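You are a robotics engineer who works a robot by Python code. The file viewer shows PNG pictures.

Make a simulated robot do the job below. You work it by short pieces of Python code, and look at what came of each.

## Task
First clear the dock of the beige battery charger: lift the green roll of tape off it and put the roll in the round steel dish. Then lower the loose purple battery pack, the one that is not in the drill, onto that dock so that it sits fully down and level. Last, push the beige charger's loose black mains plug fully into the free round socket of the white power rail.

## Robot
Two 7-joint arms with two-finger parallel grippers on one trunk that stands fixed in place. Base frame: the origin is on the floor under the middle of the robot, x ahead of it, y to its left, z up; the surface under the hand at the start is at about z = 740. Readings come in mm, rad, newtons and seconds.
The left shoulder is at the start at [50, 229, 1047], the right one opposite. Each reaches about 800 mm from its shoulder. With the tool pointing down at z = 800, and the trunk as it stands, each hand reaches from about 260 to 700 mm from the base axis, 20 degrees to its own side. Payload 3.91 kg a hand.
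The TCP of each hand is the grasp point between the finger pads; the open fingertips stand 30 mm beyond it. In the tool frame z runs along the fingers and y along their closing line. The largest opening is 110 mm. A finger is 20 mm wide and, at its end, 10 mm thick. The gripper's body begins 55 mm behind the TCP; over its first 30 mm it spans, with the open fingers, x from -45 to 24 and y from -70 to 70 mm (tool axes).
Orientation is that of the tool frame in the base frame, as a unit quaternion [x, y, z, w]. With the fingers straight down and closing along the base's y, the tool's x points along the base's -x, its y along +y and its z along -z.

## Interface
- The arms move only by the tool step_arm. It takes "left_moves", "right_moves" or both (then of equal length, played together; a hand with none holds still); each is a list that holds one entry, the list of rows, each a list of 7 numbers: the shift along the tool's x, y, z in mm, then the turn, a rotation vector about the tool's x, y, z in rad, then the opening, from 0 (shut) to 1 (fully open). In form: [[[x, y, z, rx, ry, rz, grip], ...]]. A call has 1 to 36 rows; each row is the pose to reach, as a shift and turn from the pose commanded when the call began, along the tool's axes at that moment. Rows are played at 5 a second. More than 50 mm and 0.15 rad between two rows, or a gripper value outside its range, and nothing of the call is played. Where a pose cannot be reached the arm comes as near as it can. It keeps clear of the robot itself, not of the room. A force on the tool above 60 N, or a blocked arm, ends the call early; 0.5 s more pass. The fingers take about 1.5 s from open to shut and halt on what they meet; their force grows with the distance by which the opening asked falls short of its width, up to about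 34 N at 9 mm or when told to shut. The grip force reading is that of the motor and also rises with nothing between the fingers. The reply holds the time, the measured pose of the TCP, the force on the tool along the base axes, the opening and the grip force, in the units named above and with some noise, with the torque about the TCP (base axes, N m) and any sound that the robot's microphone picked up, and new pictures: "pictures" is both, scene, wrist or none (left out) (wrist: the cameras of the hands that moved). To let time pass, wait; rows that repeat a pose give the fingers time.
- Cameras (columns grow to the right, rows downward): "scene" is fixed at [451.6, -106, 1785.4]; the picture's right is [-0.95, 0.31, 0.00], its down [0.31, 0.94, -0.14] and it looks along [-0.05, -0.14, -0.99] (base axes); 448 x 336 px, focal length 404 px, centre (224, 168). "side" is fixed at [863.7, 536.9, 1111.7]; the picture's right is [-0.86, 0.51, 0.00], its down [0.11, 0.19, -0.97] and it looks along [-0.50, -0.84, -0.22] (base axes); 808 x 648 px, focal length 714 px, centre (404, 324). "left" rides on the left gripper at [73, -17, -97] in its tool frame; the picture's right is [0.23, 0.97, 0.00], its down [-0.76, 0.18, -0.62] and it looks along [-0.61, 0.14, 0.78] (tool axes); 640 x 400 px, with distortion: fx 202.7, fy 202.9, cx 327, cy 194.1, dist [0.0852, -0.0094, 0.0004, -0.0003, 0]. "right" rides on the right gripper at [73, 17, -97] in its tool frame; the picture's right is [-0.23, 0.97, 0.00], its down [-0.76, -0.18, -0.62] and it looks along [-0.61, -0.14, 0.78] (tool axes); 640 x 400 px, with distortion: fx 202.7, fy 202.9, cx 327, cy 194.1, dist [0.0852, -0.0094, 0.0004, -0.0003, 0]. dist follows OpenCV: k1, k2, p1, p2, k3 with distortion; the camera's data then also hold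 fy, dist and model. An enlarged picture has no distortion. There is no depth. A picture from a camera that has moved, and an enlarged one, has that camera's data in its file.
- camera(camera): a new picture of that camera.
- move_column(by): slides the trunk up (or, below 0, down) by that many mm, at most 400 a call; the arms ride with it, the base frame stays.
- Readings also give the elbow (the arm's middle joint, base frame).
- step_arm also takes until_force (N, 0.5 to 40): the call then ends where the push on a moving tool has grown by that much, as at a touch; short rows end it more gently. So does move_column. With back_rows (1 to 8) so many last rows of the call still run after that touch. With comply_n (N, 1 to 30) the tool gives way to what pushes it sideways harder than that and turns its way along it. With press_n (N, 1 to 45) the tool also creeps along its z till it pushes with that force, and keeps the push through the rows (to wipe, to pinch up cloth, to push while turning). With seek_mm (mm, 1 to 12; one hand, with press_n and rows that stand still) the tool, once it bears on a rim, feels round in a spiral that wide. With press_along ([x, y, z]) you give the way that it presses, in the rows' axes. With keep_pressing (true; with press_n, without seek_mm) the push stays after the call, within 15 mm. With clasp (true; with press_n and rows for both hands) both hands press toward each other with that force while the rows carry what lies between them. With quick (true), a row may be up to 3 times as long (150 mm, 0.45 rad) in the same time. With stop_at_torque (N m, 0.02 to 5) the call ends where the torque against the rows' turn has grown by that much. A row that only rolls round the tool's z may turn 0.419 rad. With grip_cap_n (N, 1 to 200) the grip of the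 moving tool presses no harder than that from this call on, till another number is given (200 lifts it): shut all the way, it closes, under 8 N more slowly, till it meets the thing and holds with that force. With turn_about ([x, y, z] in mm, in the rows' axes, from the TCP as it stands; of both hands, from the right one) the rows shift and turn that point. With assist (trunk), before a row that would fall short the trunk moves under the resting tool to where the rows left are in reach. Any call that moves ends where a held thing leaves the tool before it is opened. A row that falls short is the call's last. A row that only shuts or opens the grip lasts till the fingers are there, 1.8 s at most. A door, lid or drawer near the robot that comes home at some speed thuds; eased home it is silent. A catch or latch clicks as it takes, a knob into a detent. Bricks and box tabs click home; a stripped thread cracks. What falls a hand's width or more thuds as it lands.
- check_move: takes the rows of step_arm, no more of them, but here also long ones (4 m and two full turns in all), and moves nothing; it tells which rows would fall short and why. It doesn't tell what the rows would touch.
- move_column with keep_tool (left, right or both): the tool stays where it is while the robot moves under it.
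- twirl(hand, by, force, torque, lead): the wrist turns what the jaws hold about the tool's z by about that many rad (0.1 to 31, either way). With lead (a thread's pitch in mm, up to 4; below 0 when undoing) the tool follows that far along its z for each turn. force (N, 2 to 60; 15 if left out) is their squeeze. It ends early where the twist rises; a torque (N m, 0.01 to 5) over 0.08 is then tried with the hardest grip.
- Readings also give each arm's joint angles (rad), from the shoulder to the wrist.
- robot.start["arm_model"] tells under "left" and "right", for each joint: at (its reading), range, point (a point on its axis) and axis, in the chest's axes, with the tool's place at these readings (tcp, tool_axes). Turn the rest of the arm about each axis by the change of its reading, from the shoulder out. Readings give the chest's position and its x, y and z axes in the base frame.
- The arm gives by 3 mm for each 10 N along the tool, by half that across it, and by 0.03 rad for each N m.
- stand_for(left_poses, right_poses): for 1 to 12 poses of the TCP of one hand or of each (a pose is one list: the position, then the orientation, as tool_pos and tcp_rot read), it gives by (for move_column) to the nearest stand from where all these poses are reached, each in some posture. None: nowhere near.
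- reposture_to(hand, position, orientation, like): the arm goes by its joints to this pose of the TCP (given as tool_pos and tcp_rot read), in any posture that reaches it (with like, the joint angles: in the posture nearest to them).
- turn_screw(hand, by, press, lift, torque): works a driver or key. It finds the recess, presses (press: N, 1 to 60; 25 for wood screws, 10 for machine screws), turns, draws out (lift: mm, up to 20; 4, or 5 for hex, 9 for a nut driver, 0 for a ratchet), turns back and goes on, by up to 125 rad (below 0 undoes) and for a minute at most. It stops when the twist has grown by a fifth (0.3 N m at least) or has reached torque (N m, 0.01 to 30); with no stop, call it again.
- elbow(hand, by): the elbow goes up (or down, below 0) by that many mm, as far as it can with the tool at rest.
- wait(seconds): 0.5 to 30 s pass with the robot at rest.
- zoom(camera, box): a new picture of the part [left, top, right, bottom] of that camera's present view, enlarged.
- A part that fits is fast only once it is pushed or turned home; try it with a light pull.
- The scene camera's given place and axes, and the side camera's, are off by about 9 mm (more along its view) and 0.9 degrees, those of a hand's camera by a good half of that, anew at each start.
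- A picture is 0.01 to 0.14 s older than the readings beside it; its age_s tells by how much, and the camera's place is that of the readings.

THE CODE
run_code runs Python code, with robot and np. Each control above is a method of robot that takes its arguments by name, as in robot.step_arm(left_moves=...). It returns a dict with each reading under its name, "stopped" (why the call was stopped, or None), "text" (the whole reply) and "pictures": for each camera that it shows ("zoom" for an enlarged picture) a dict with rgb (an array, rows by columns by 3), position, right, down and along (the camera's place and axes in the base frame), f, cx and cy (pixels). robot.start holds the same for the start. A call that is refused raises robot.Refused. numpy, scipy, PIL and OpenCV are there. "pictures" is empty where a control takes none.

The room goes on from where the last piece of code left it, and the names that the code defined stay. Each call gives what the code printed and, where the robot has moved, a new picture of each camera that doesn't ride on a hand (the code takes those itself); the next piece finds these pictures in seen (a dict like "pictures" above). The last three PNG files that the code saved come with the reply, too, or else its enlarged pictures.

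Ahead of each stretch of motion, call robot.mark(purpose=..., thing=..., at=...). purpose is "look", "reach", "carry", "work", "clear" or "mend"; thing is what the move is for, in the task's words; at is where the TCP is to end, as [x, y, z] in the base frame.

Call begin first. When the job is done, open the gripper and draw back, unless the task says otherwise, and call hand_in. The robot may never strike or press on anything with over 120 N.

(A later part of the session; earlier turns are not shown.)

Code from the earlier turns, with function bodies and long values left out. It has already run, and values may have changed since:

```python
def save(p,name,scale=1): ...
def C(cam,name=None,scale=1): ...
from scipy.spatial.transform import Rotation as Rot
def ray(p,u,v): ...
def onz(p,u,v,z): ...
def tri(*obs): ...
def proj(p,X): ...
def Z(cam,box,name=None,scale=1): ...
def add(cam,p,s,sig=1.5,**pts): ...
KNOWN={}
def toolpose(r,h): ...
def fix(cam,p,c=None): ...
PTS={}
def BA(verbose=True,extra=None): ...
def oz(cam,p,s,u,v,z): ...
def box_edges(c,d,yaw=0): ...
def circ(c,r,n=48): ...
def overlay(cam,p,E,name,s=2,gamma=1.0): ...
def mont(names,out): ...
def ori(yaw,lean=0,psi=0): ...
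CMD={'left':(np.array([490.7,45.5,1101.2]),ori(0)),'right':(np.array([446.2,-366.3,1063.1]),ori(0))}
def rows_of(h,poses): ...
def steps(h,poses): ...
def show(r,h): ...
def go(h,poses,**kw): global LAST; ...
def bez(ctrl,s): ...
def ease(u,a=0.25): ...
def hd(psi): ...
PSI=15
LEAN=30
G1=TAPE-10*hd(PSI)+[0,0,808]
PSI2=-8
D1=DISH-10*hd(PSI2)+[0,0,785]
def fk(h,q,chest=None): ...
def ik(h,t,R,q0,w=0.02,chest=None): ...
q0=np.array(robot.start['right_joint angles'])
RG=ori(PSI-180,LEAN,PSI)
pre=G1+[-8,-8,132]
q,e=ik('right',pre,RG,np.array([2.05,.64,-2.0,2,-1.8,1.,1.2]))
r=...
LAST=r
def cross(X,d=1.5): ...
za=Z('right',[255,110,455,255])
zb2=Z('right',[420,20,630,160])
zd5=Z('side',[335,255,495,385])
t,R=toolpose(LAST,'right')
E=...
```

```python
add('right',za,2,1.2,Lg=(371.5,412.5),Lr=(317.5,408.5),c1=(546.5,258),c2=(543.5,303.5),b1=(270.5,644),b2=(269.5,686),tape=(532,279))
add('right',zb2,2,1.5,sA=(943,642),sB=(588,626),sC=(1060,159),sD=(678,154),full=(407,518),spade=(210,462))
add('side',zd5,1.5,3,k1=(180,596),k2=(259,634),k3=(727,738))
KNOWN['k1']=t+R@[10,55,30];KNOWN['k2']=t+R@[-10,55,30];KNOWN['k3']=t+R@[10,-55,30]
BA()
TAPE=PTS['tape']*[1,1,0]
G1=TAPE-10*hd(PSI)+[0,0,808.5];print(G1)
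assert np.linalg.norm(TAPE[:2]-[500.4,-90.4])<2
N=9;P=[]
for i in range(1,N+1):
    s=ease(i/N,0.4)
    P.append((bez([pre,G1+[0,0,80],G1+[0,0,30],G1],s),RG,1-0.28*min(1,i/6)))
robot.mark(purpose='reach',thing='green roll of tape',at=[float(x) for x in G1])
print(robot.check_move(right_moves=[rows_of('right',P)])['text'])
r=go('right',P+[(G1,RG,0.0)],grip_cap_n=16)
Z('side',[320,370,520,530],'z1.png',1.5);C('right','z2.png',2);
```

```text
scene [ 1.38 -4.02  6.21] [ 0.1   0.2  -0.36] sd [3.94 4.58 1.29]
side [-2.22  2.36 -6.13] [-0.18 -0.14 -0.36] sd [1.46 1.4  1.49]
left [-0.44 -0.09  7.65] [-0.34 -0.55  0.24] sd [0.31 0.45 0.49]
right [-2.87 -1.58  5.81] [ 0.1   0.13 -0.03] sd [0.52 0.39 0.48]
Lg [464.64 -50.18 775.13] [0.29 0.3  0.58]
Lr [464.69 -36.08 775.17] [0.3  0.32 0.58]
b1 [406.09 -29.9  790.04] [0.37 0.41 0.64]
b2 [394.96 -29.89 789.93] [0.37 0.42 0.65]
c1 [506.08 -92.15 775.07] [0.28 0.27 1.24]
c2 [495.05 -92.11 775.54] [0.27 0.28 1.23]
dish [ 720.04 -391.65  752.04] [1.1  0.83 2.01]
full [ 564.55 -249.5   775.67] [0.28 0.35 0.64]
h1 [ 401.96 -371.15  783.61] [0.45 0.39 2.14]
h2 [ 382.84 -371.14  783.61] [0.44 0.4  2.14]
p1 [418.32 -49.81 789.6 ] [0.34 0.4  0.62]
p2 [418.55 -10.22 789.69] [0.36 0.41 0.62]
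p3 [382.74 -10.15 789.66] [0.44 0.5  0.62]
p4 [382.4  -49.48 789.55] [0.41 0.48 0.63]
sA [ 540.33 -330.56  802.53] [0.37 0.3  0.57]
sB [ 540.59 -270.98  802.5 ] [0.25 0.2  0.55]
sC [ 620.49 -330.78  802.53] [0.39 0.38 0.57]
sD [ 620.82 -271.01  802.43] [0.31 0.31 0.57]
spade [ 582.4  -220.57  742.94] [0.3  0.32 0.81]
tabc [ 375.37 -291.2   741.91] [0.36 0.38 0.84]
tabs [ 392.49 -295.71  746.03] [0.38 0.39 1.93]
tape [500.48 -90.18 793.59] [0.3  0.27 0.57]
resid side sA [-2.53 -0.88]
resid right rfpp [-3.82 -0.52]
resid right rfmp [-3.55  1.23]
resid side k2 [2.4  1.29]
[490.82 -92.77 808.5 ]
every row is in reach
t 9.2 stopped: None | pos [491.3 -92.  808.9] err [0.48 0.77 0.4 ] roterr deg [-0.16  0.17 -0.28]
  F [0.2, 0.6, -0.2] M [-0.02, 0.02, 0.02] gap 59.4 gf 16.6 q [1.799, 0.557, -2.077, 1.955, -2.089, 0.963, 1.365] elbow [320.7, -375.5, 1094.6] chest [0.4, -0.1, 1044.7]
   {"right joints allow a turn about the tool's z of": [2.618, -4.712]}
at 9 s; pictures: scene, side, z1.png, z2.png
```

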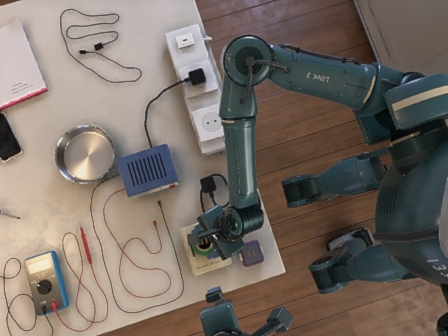

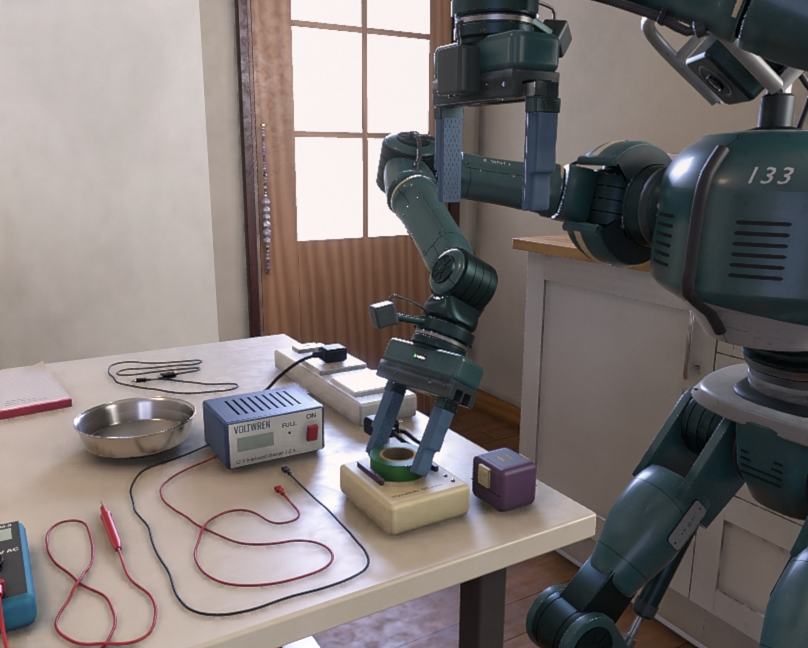

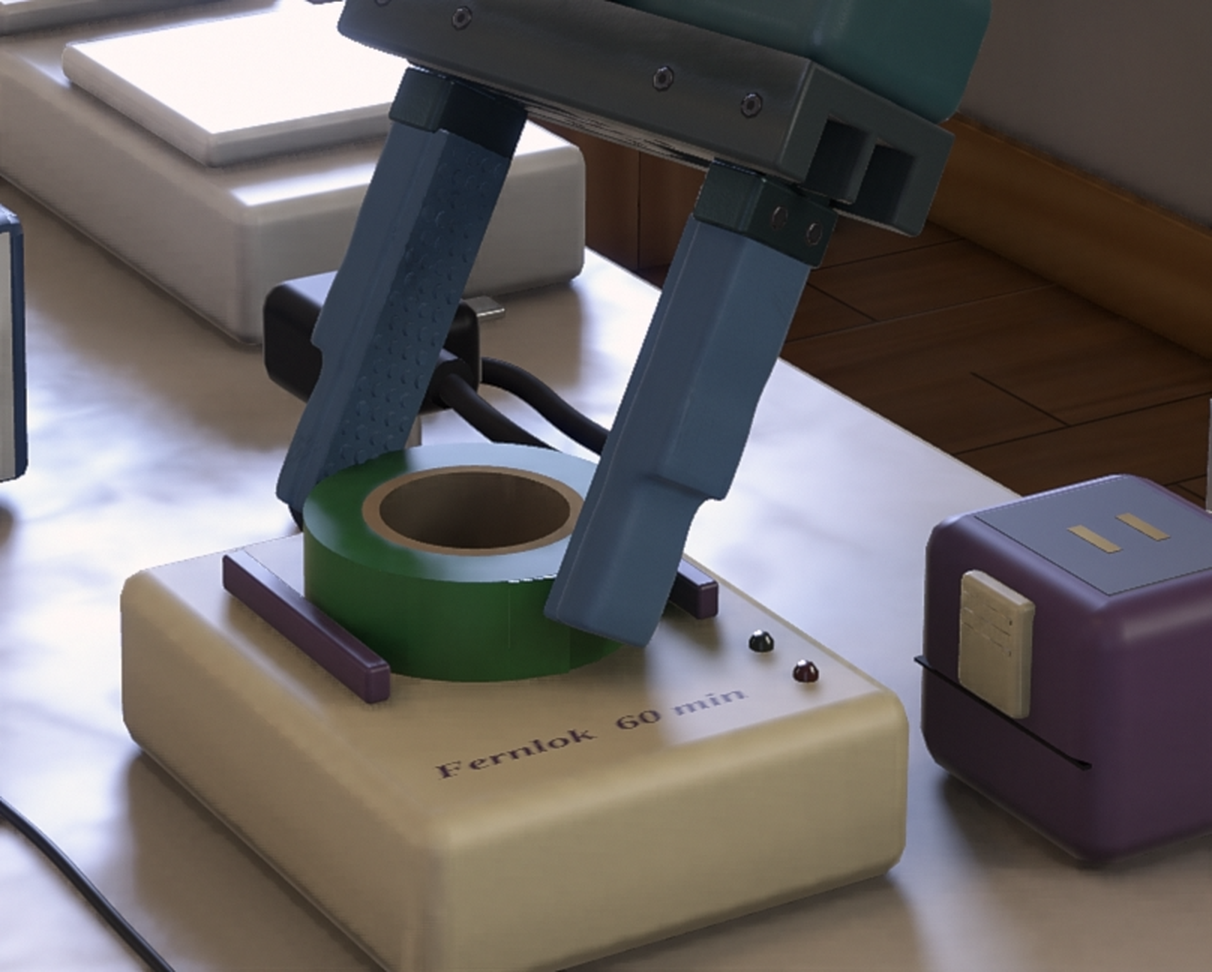

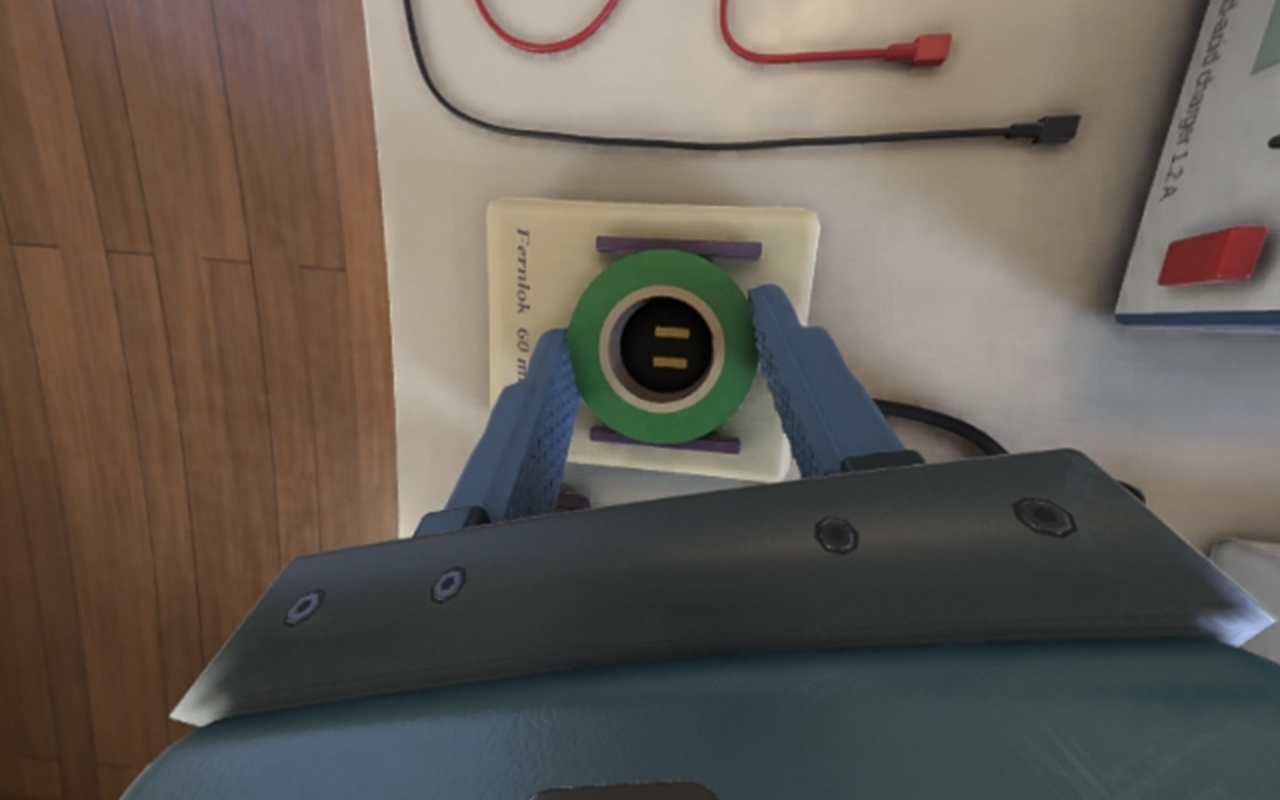

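```python
def curve(pts,n=400):
    # smooth path through a polyline's corners (quadratic B-spline), by arc length
    from scipy.interpolate import BSpline
    pts=np.array(pts,float);k=min(2,len(pts)-1)
    kn=np.r_[[0]*k,np.linspace(0,1,len(pts)-k+1),[1]*k]
    X=BSpline(kn,pts,k)(np.linspace(0,1,n));L=np.r_[0,np.cumsum(np.linalg.norm(np.diff(X,axis=0),axis=1))]
    return lambda s: np.array([np.interp(s*L[-1],L,X[:,j]) for j in range(3)])
def ramp(s,a,b):
    u=min(max((s-a)/(b-a),0),1);return u*u*(3-2*u)
PSI2=-5;DISH=np.array([718,-391.5,0]);D1=DISH-10*hd(PSI2)+[0,0,786];RD=ori(PSI2-180,LEAN,PSI2)
def atz(p,z): return np.array([p[0],p[1],z],float)
c=curve([G1,atz(G1,850),atz(G1*.7+D1*.3,880),atz(G1*.15+D1*.85,880),atz(D1,865),atz(D1,794)])
N=21;P=[]
for i in range(1,N+1):
    s=ease(i/N,0.33);ps_=PSI+(PSI2-PSI)*ramp(s,.08,.8)
    P.append((c(s),ori(ps_-180,LEAN,ps_),0.0))
print(np.array([p[0] for p in P]).round(),steps('right',P))
ck=robot.check_move(right_moves=[rows_of('right',P+[(atz(D1,780),RD,0)])])['text'];print(ck)
if 'every row' in ck:
    robot.mark(purpose='carry',thing='green roll of tape',at=[float(x) for x in D1])
    r=go('right',P)
    Z('side',[50,330,290,500],'z1.png',1.5);C('right','z2.png',2);
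```

```text
[[ 491.  -93.  811.]
 [ 491.  -93.  818.]
 [ 493.  -96.  829.]
 [ 499. -104.  843.]
 [ 509. -117.  855.]
 [ 523. -137.  865.]
 [ 541. -161.  871.]
 [ 560. -187.  876.]
 [ 579. -214.  878.]
 [ 598. -240.  880.]
 [ 618. -267.  880.]
 [ 637. -293.  880.]
 [ 656. -320.  879.]
 [ 676. -346.  877.]
 [ 694. -371.  871.]
 [ 703. -384.  852.]
 [ 706. -389.  832.]
 [ 708. -390.  815.]
 [ 708. -391.  803.]
 [ 708. -391.  796.]
 [ 708. -391.  794.]] (np.float64(32.798100765672885), 0.05146911349039298)
every row is in reach
t 13.8 stopped: None | pos [ 707.7 -391.2  794.5] err [-0.34 -0.57  0.5 ] roterr deg [ 0.08 -0.05  0.27]
  F [-0.7, 0.6, -0.1] M [-0.03, 0.03, 0.02] gap 59.2 gf 16.8 q [1.522, 0.571, -1.902, 0.653, -1.4, 0.808, 0.188] elbow [320.5, -379.0, 1026.3] chest [0.3, 1.0, 1046.8]
   {"right joints allow a turn about the tool's z of": [2.793, -3.142]}
at 14 s; pictures: scene, side, z1.png, z2.png
```

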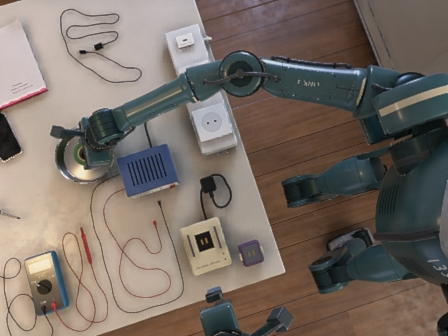

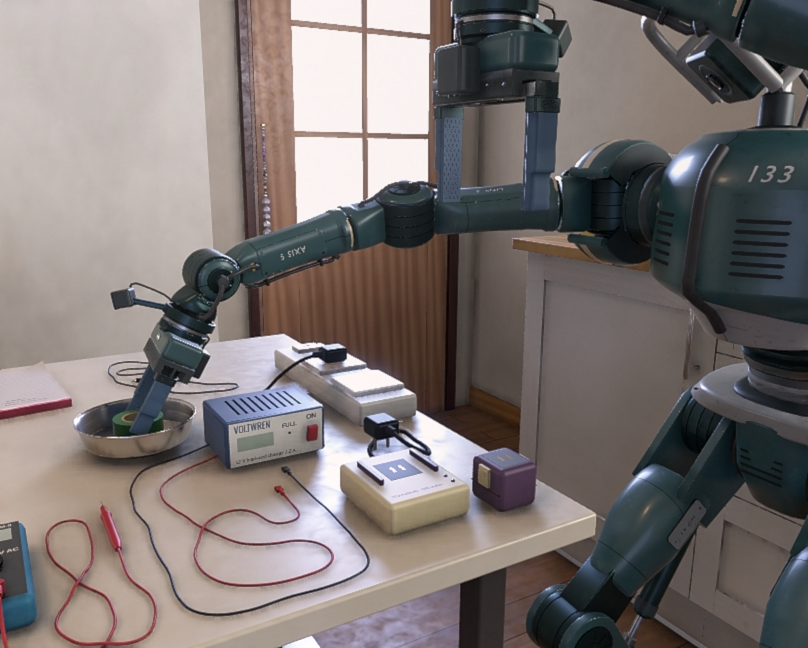

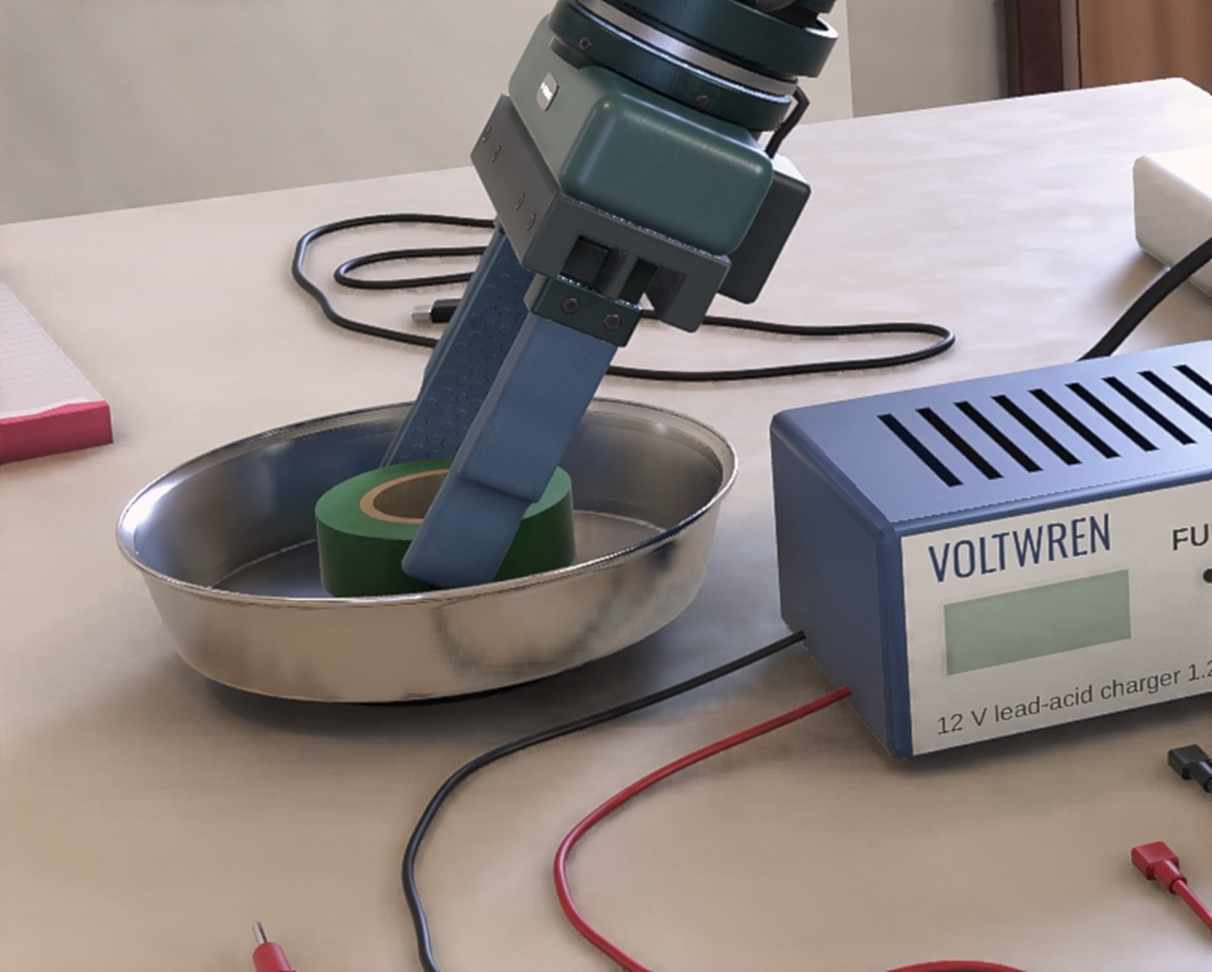

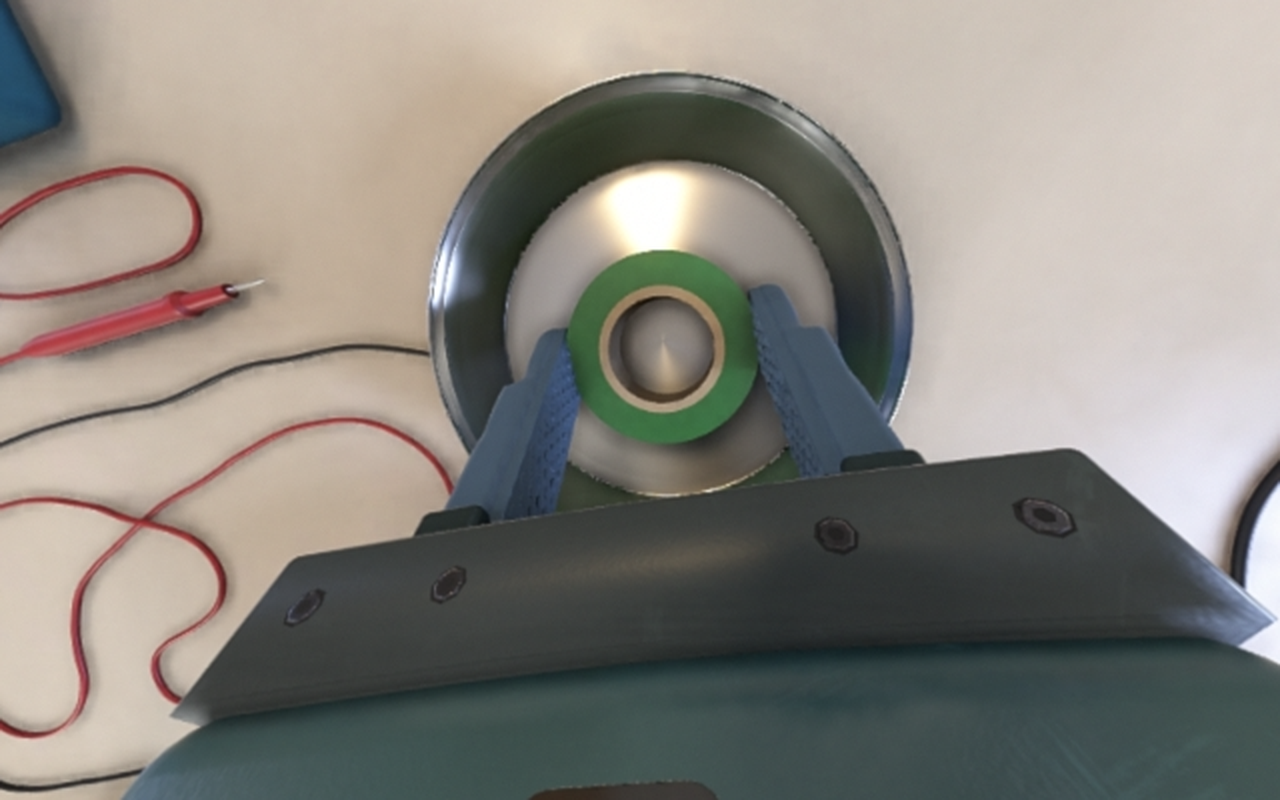

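```python
robot.mark(purpose='carry',thing='green roll of tape',at=[float(x) for x in D1])
P=[(atz(D1,z),RD,0.0) for z in (791,788.5,786.5,785,783.5,782,780.5,779)]
r=go('right',P,until_force=3)
Z('side',[50,330,290,500],'z1.png',1.5);
zs6=Z('scene',[176,212,268,281],'z2.png',3)
zd6=Z('side',[335,405,475,520],'z3.png',1.5)
```

```text
t 15.3 stopped: stopped in row 5 (right hand): the force on the tool changed by as much as was asked; the commanded pose now lies on the row's line, as far along as the tool got | pos [ 708.5 -391.9  788.8] err [ 0.46 -1.27  9.8 ] roterr deg [0.23 0.19 0.2 ]
  F [0.7, -0.3, -0.4] M [-0.02, -0.01, 0.04] gap 59.2 gf 16.2 q [1.508, 0.564, -1.897, 0.637, -1.398, 0.799, 0.18] elbow [322.0, -375.9, 1022.5] chest [0.3, 1.0, 1046.8]
   {"right joints allow a turn about the tool's z of": [2.793, -3.142], 'stopped in row 5 (right hand)': "the force on the tool changed by as much as was asked; the commanded pose now lies on the row's line, as far along as the tool got"}
at 15 s; pictures: scene, side, z1.png, z2.png, z3.png
```

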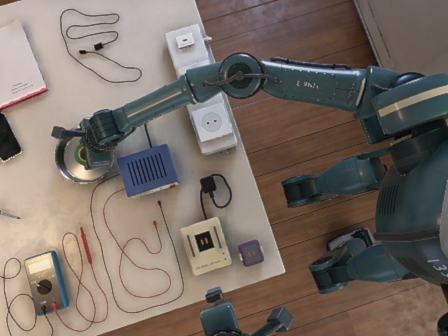

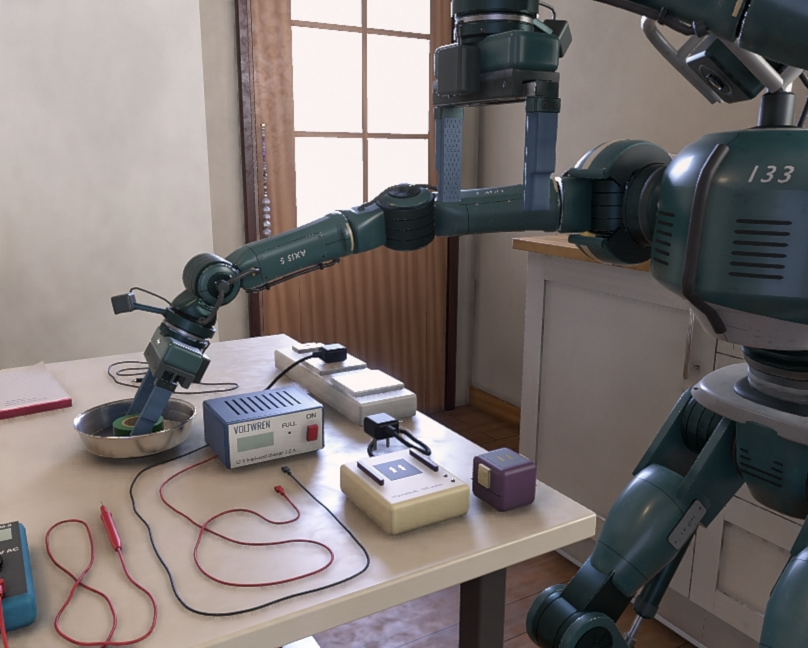

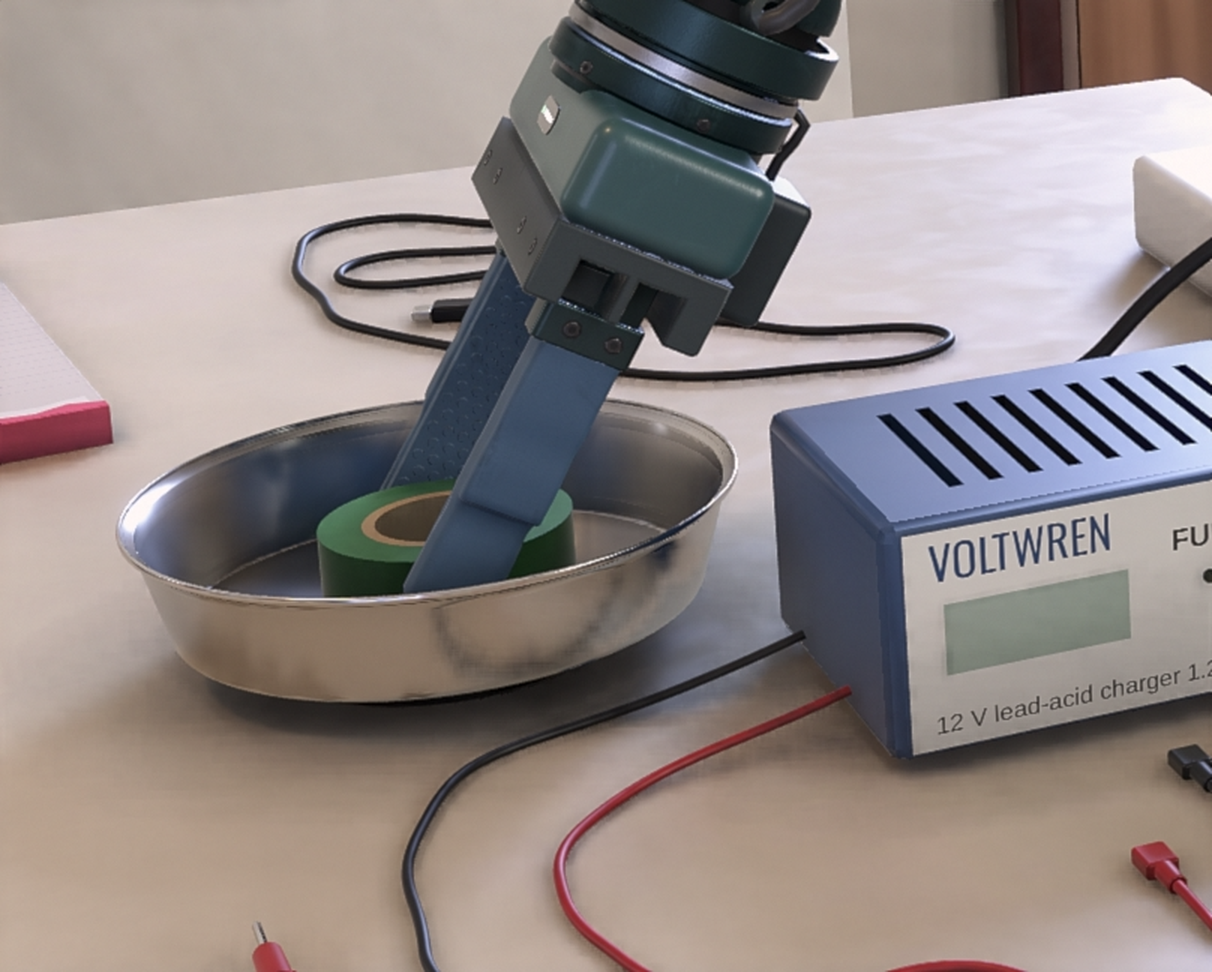

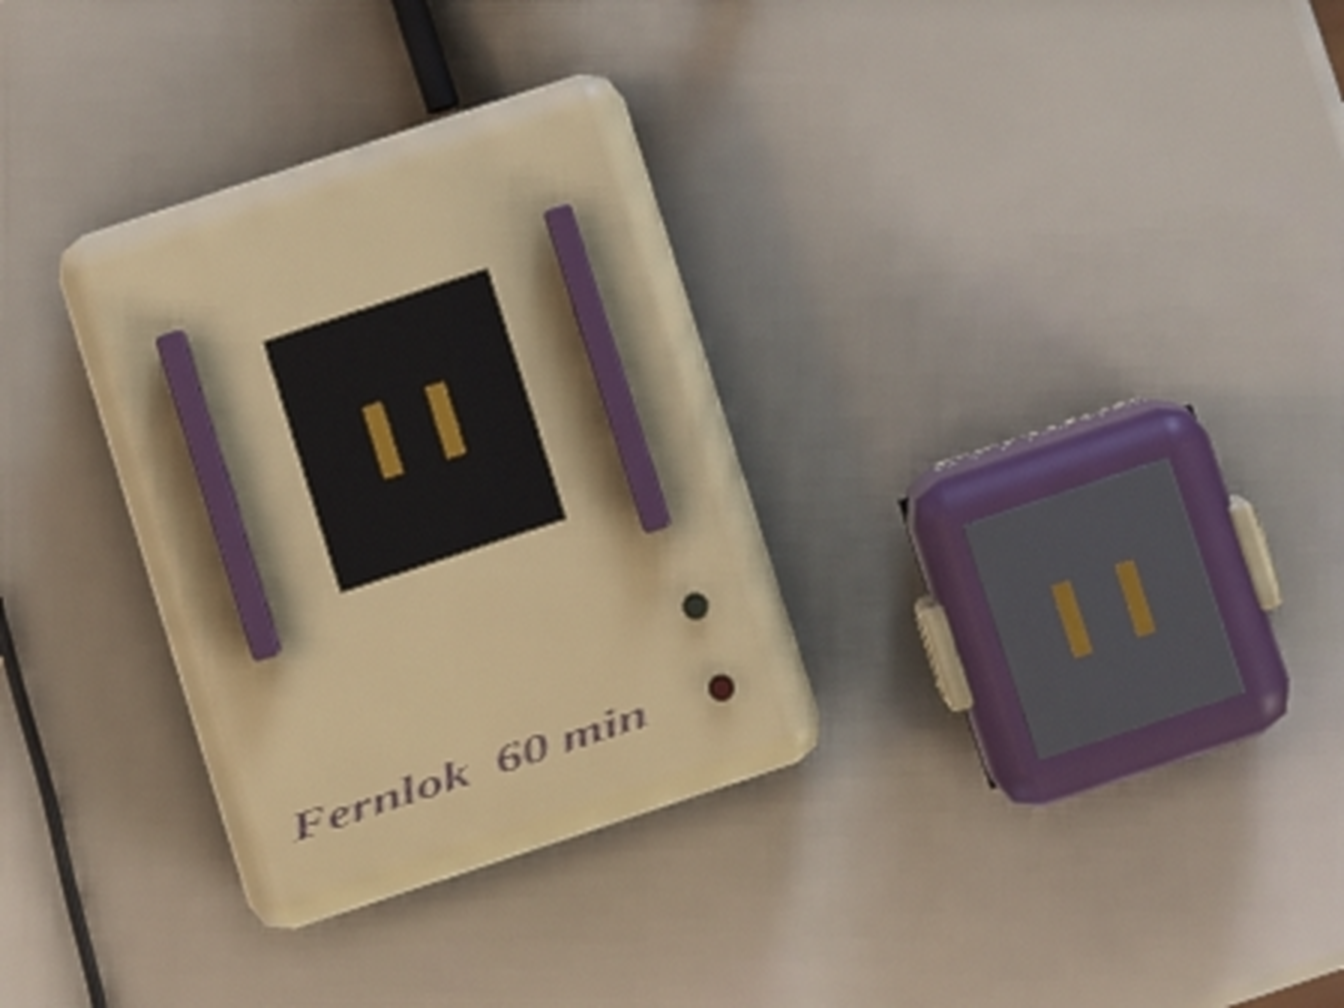

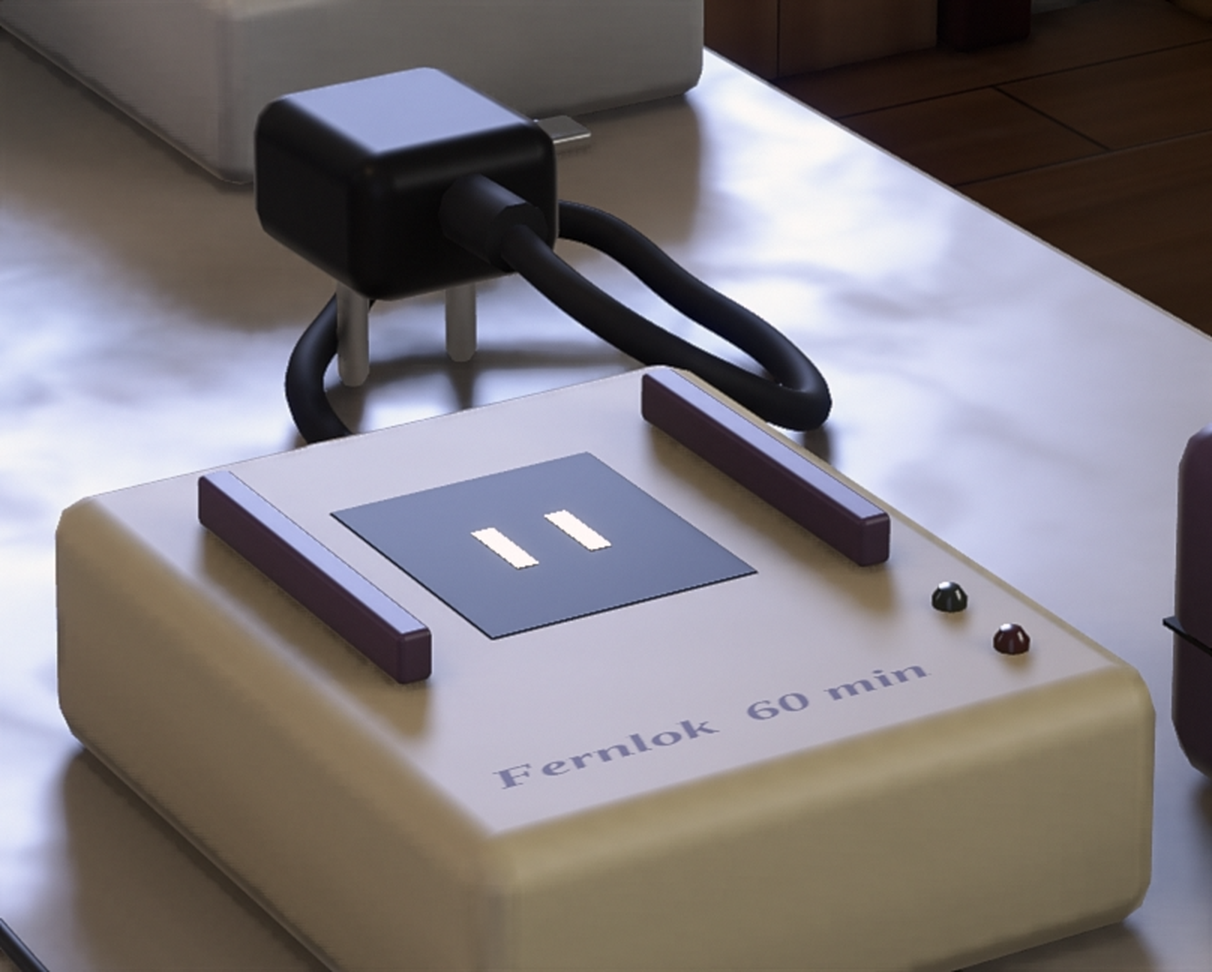

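```python
p0=atz(D1,788.5);CMD['right']=(p0,RD)
WAIT=np.array([490,-320,900.])
c=curve([p0,p0+[-3,0,55],[660,-385,900],WAIT])
N=17;P=[(p0,RD,0.70)]
for i in range(1,N+1):
    s=ease(i/N,0.3);w=ease((i-3)/(N-3),0.15)
    P.append((c(s),ori(-185+95*w,LEAN*(1-ramp(s,.15,1)),PSI2),0.70-0.14*ramp(s,.4,.9)))
print(steps('right',P))
ck=robot.check_move(right_moves=[rows_of('right',P)])['text'];print(ck)
if 'every row' in ck and steps('right',P)[1]<0.15:
    robot.mark(purpose='clear',thing='green roll of tape',at=[float(x) for x in WAIT])
    r=go('right',P)
    Z('side',[50,330,290,500],'z1.png',1);C('right','z2.png',2);
```

```text
(np.float64(25.013125040718812), 0.15933734388538284)
every row is in reach
at 15 s; pictures: scene, side
```

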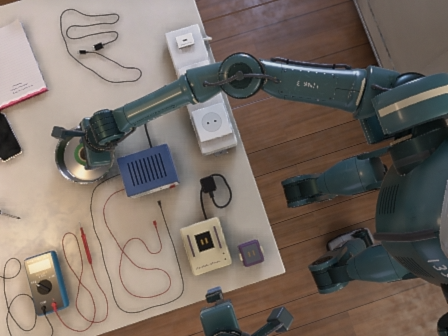

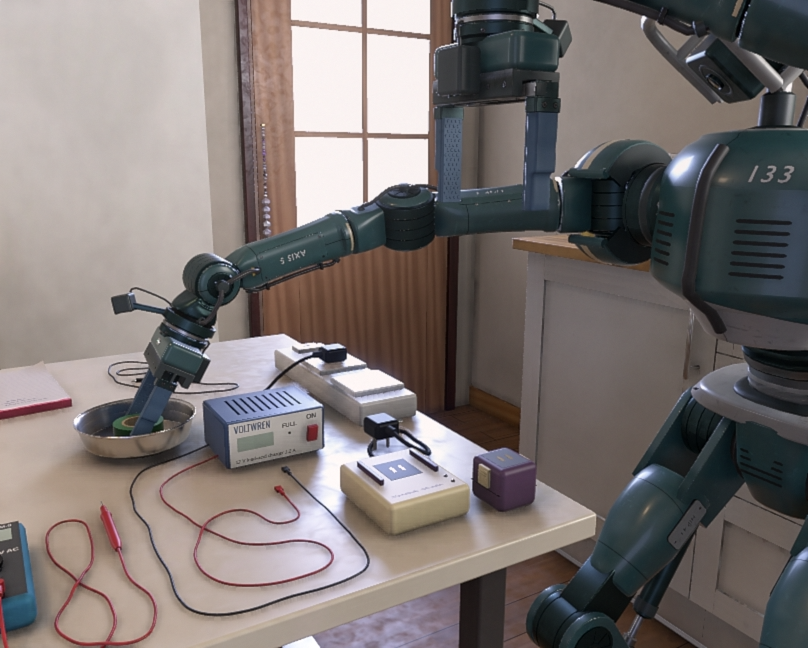

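```python
N=19;P=[(p0,RD,0.70)]
for i in range(1,N+1):
    s=ease(i/N,0.27);w=ease((i-3)/(N-3),0.15)
    P.append((c(s),ori(-185+95*w,LEAN*(1-ramp(s,.15,1)),PSI2),0.70-0.14*ramp(s,.4,.9)))
print(steps('right',P),np.array([p[0] for p in P[:8]]).round())
ck=robot.check_move(right_moves=[rows_of('right',P)])['text'];print(ck)
if 'every row' in ck and steps('right',P)[1]<0.15:
    robot.mark(purpose='clear',thing='green roll of tape',at=[float(x) for x in WAIT])
    r=go('right',P)
    Z('side',[50,330,290,500],'z1.png',1);C('right','z2.png',2);
```

```text
(np.float64(21.460796911365097), 0.13883254465668898) [[ 708. -391.  788.]
 [ 708. -391.  791.]
 [ 707. -391.  797.]
 [ 706. -391.  807.]
 [ 704. -390.  822.]
 [ 699. -390.  840.]
 [ 691. -389.  859.]
 [ 678. -387.  876.]]
every row is in reach
t 19.9 stopped: None | pos [ 489.9 -319.3  899.3] err [-0.1  0.7 -0.7] roterr deg [-0.08 -0.08 -0.16]
  F [-0.6, 0.2, -0.1] M [0.01, 0.03, -0.01] gap 62.4 gf 0.1 q [1.923, 0.969, -1.927, 1.614, -1.377, 1.503, -0.963] elbow [230.8, -471.0, 1106.6] chest [0.3, 1.0, 1046.5]
   {"right joints allow a turn about the tool's z of": [4.014, -1.92]}
at 20 s; pictures: scene, side, z1.png, z2.png
```

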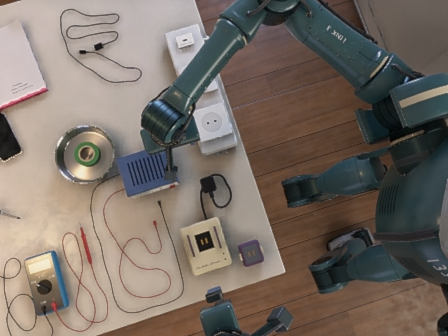

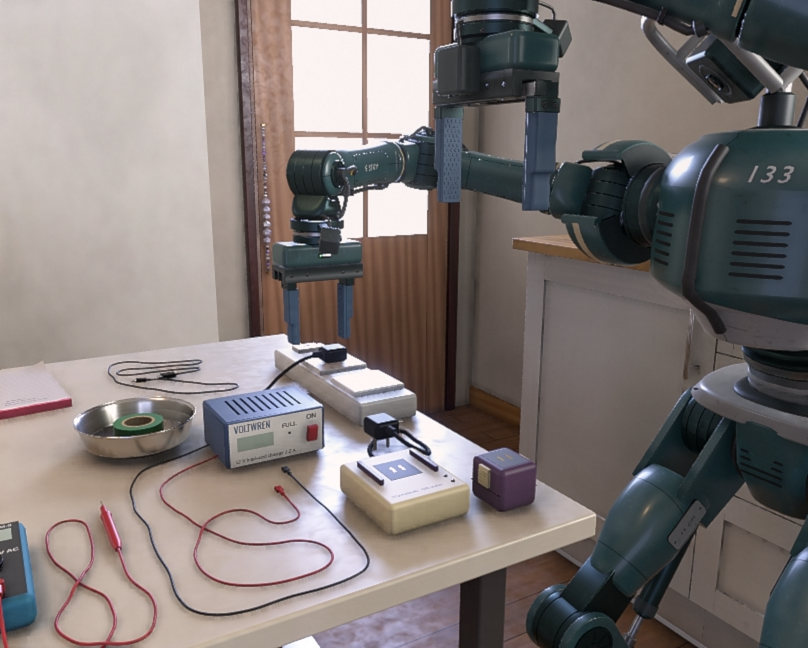

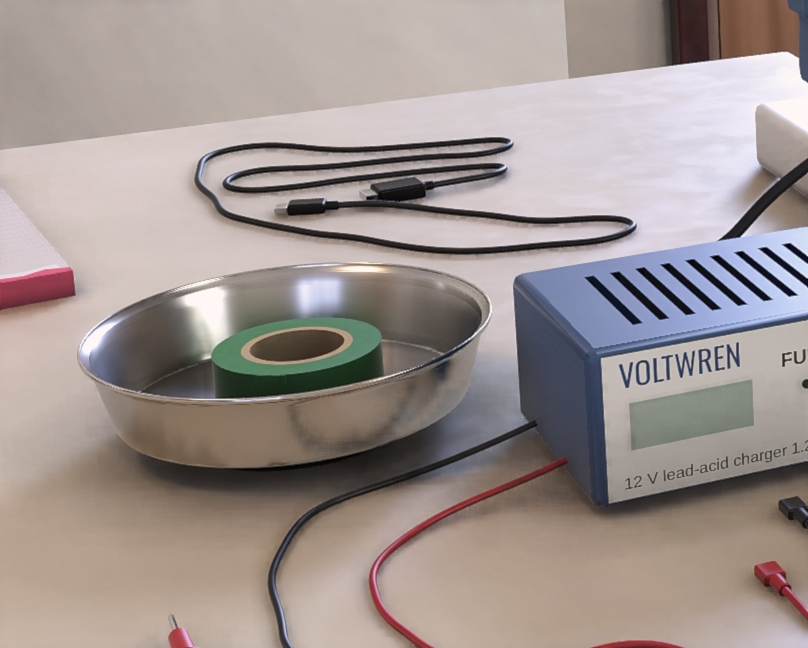

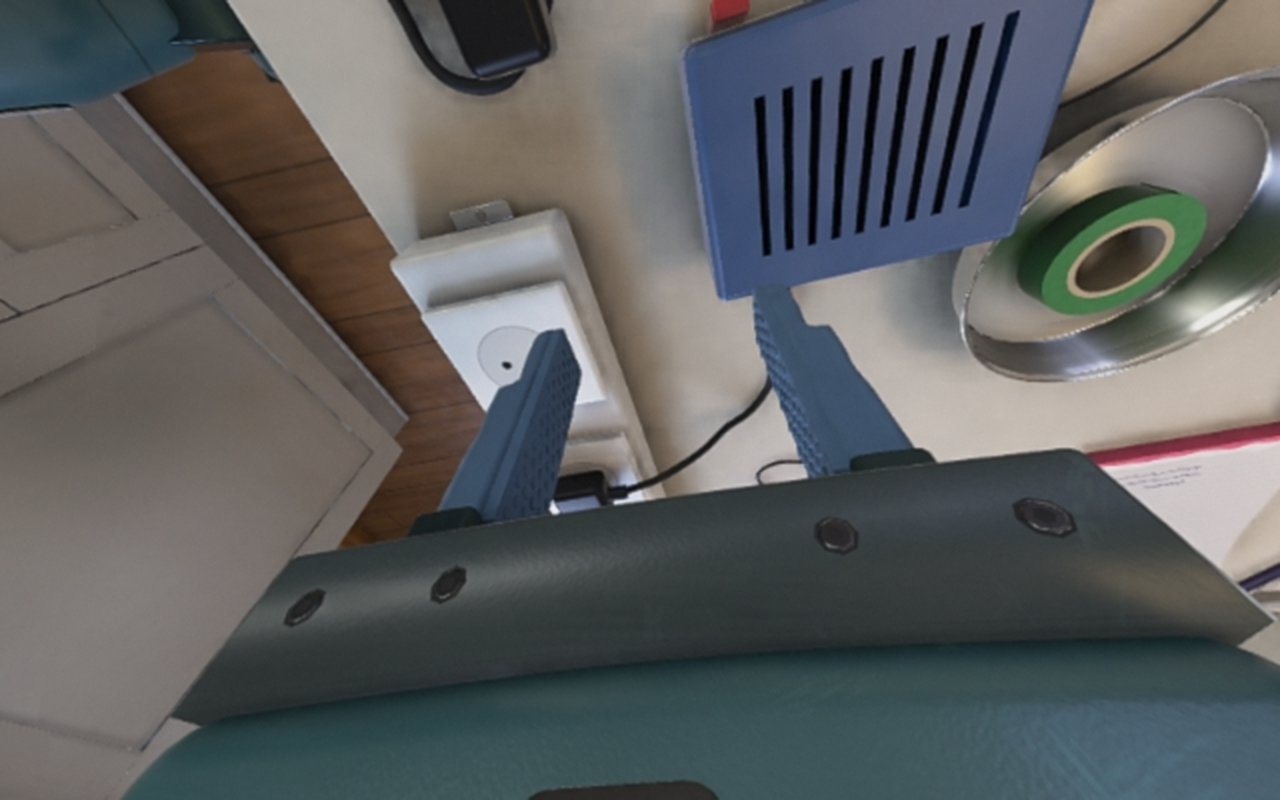

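```python
zw1=Z('right',[185,85,315,205]);zw2=Z('right',[340,0,540,150])
print(toolpose(LAST,'left'))
CMD['left']=(np.array([491.0,45.9,1101.0]),ori(0))
B0=np.array([400.5,-29.9,785.]);RB=ori(0)
c=curve([CMD['left'][0],[410,-22,930],atz(B0,870),B0])
N=14;P=[]
for i in range(1,N+1):
    s=ease(i/N,0.38);P.append((c(s),RB,1-0.3*ramp(s,.1,.8)))
print(steps('left',P),np.array([p[0] for p in P[-7:]]).round())
ck=robot.check_move(left_moves=[rows_of('left',P+[(np.array([500,-92,850.]),RB,0),(np.array([500,-92,815.]),RB,0)])])['text'];print(ck)
if 'every row' in ck:
    robot.mark(purpose='reach',thing='loose purple battery pack',at=[float(x) for x in B0])
    r=go('left',P+[(B0,RB,0.0)],grip_cap_n=25)
    Z('side',[420,370,600,530],'z1.png',1.5);C('left','z2.png',2);
```

```text
(array([ 491.2,   46.2, 1100.9]), array([[-1.,  0.,  0.],
       [ 0.,  1.,  0.],
       [ 0.,  0., -1.]]))
(np.float64(39.82879010616345), 0.0) [[410. -22. 917.]
 [403. -28. 878.]
 [401. -29. 845.]
 [401. -30. 819.]
 [401. -30. 800.]
 [401. -30. 789.]
 [400. -30. 785.]]
every row is in reach
t 24.5 stopped: None | pos [399.9 -30.4 784.7] err [-0.6 -0.5 -0.3] roterr deg [ 0.11 -0.11  0.  ]
  F [0.4, 0.6, 0.1] M [-0.03, 0.02, -0.02] gap 56.1 gf 20.6 q [1.665, 0.134, -1.904, 1.658, -1.504, 1.246, -1.642] elbow [356.8, 249.8, 1068.1] chest [0.3, 1.0, 1046.8]
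   {"left joints allow a turn about the tool's z of": [1.222, -4.712]}
at 25 s; pictures: scene, side, z1.png, z2.png
```

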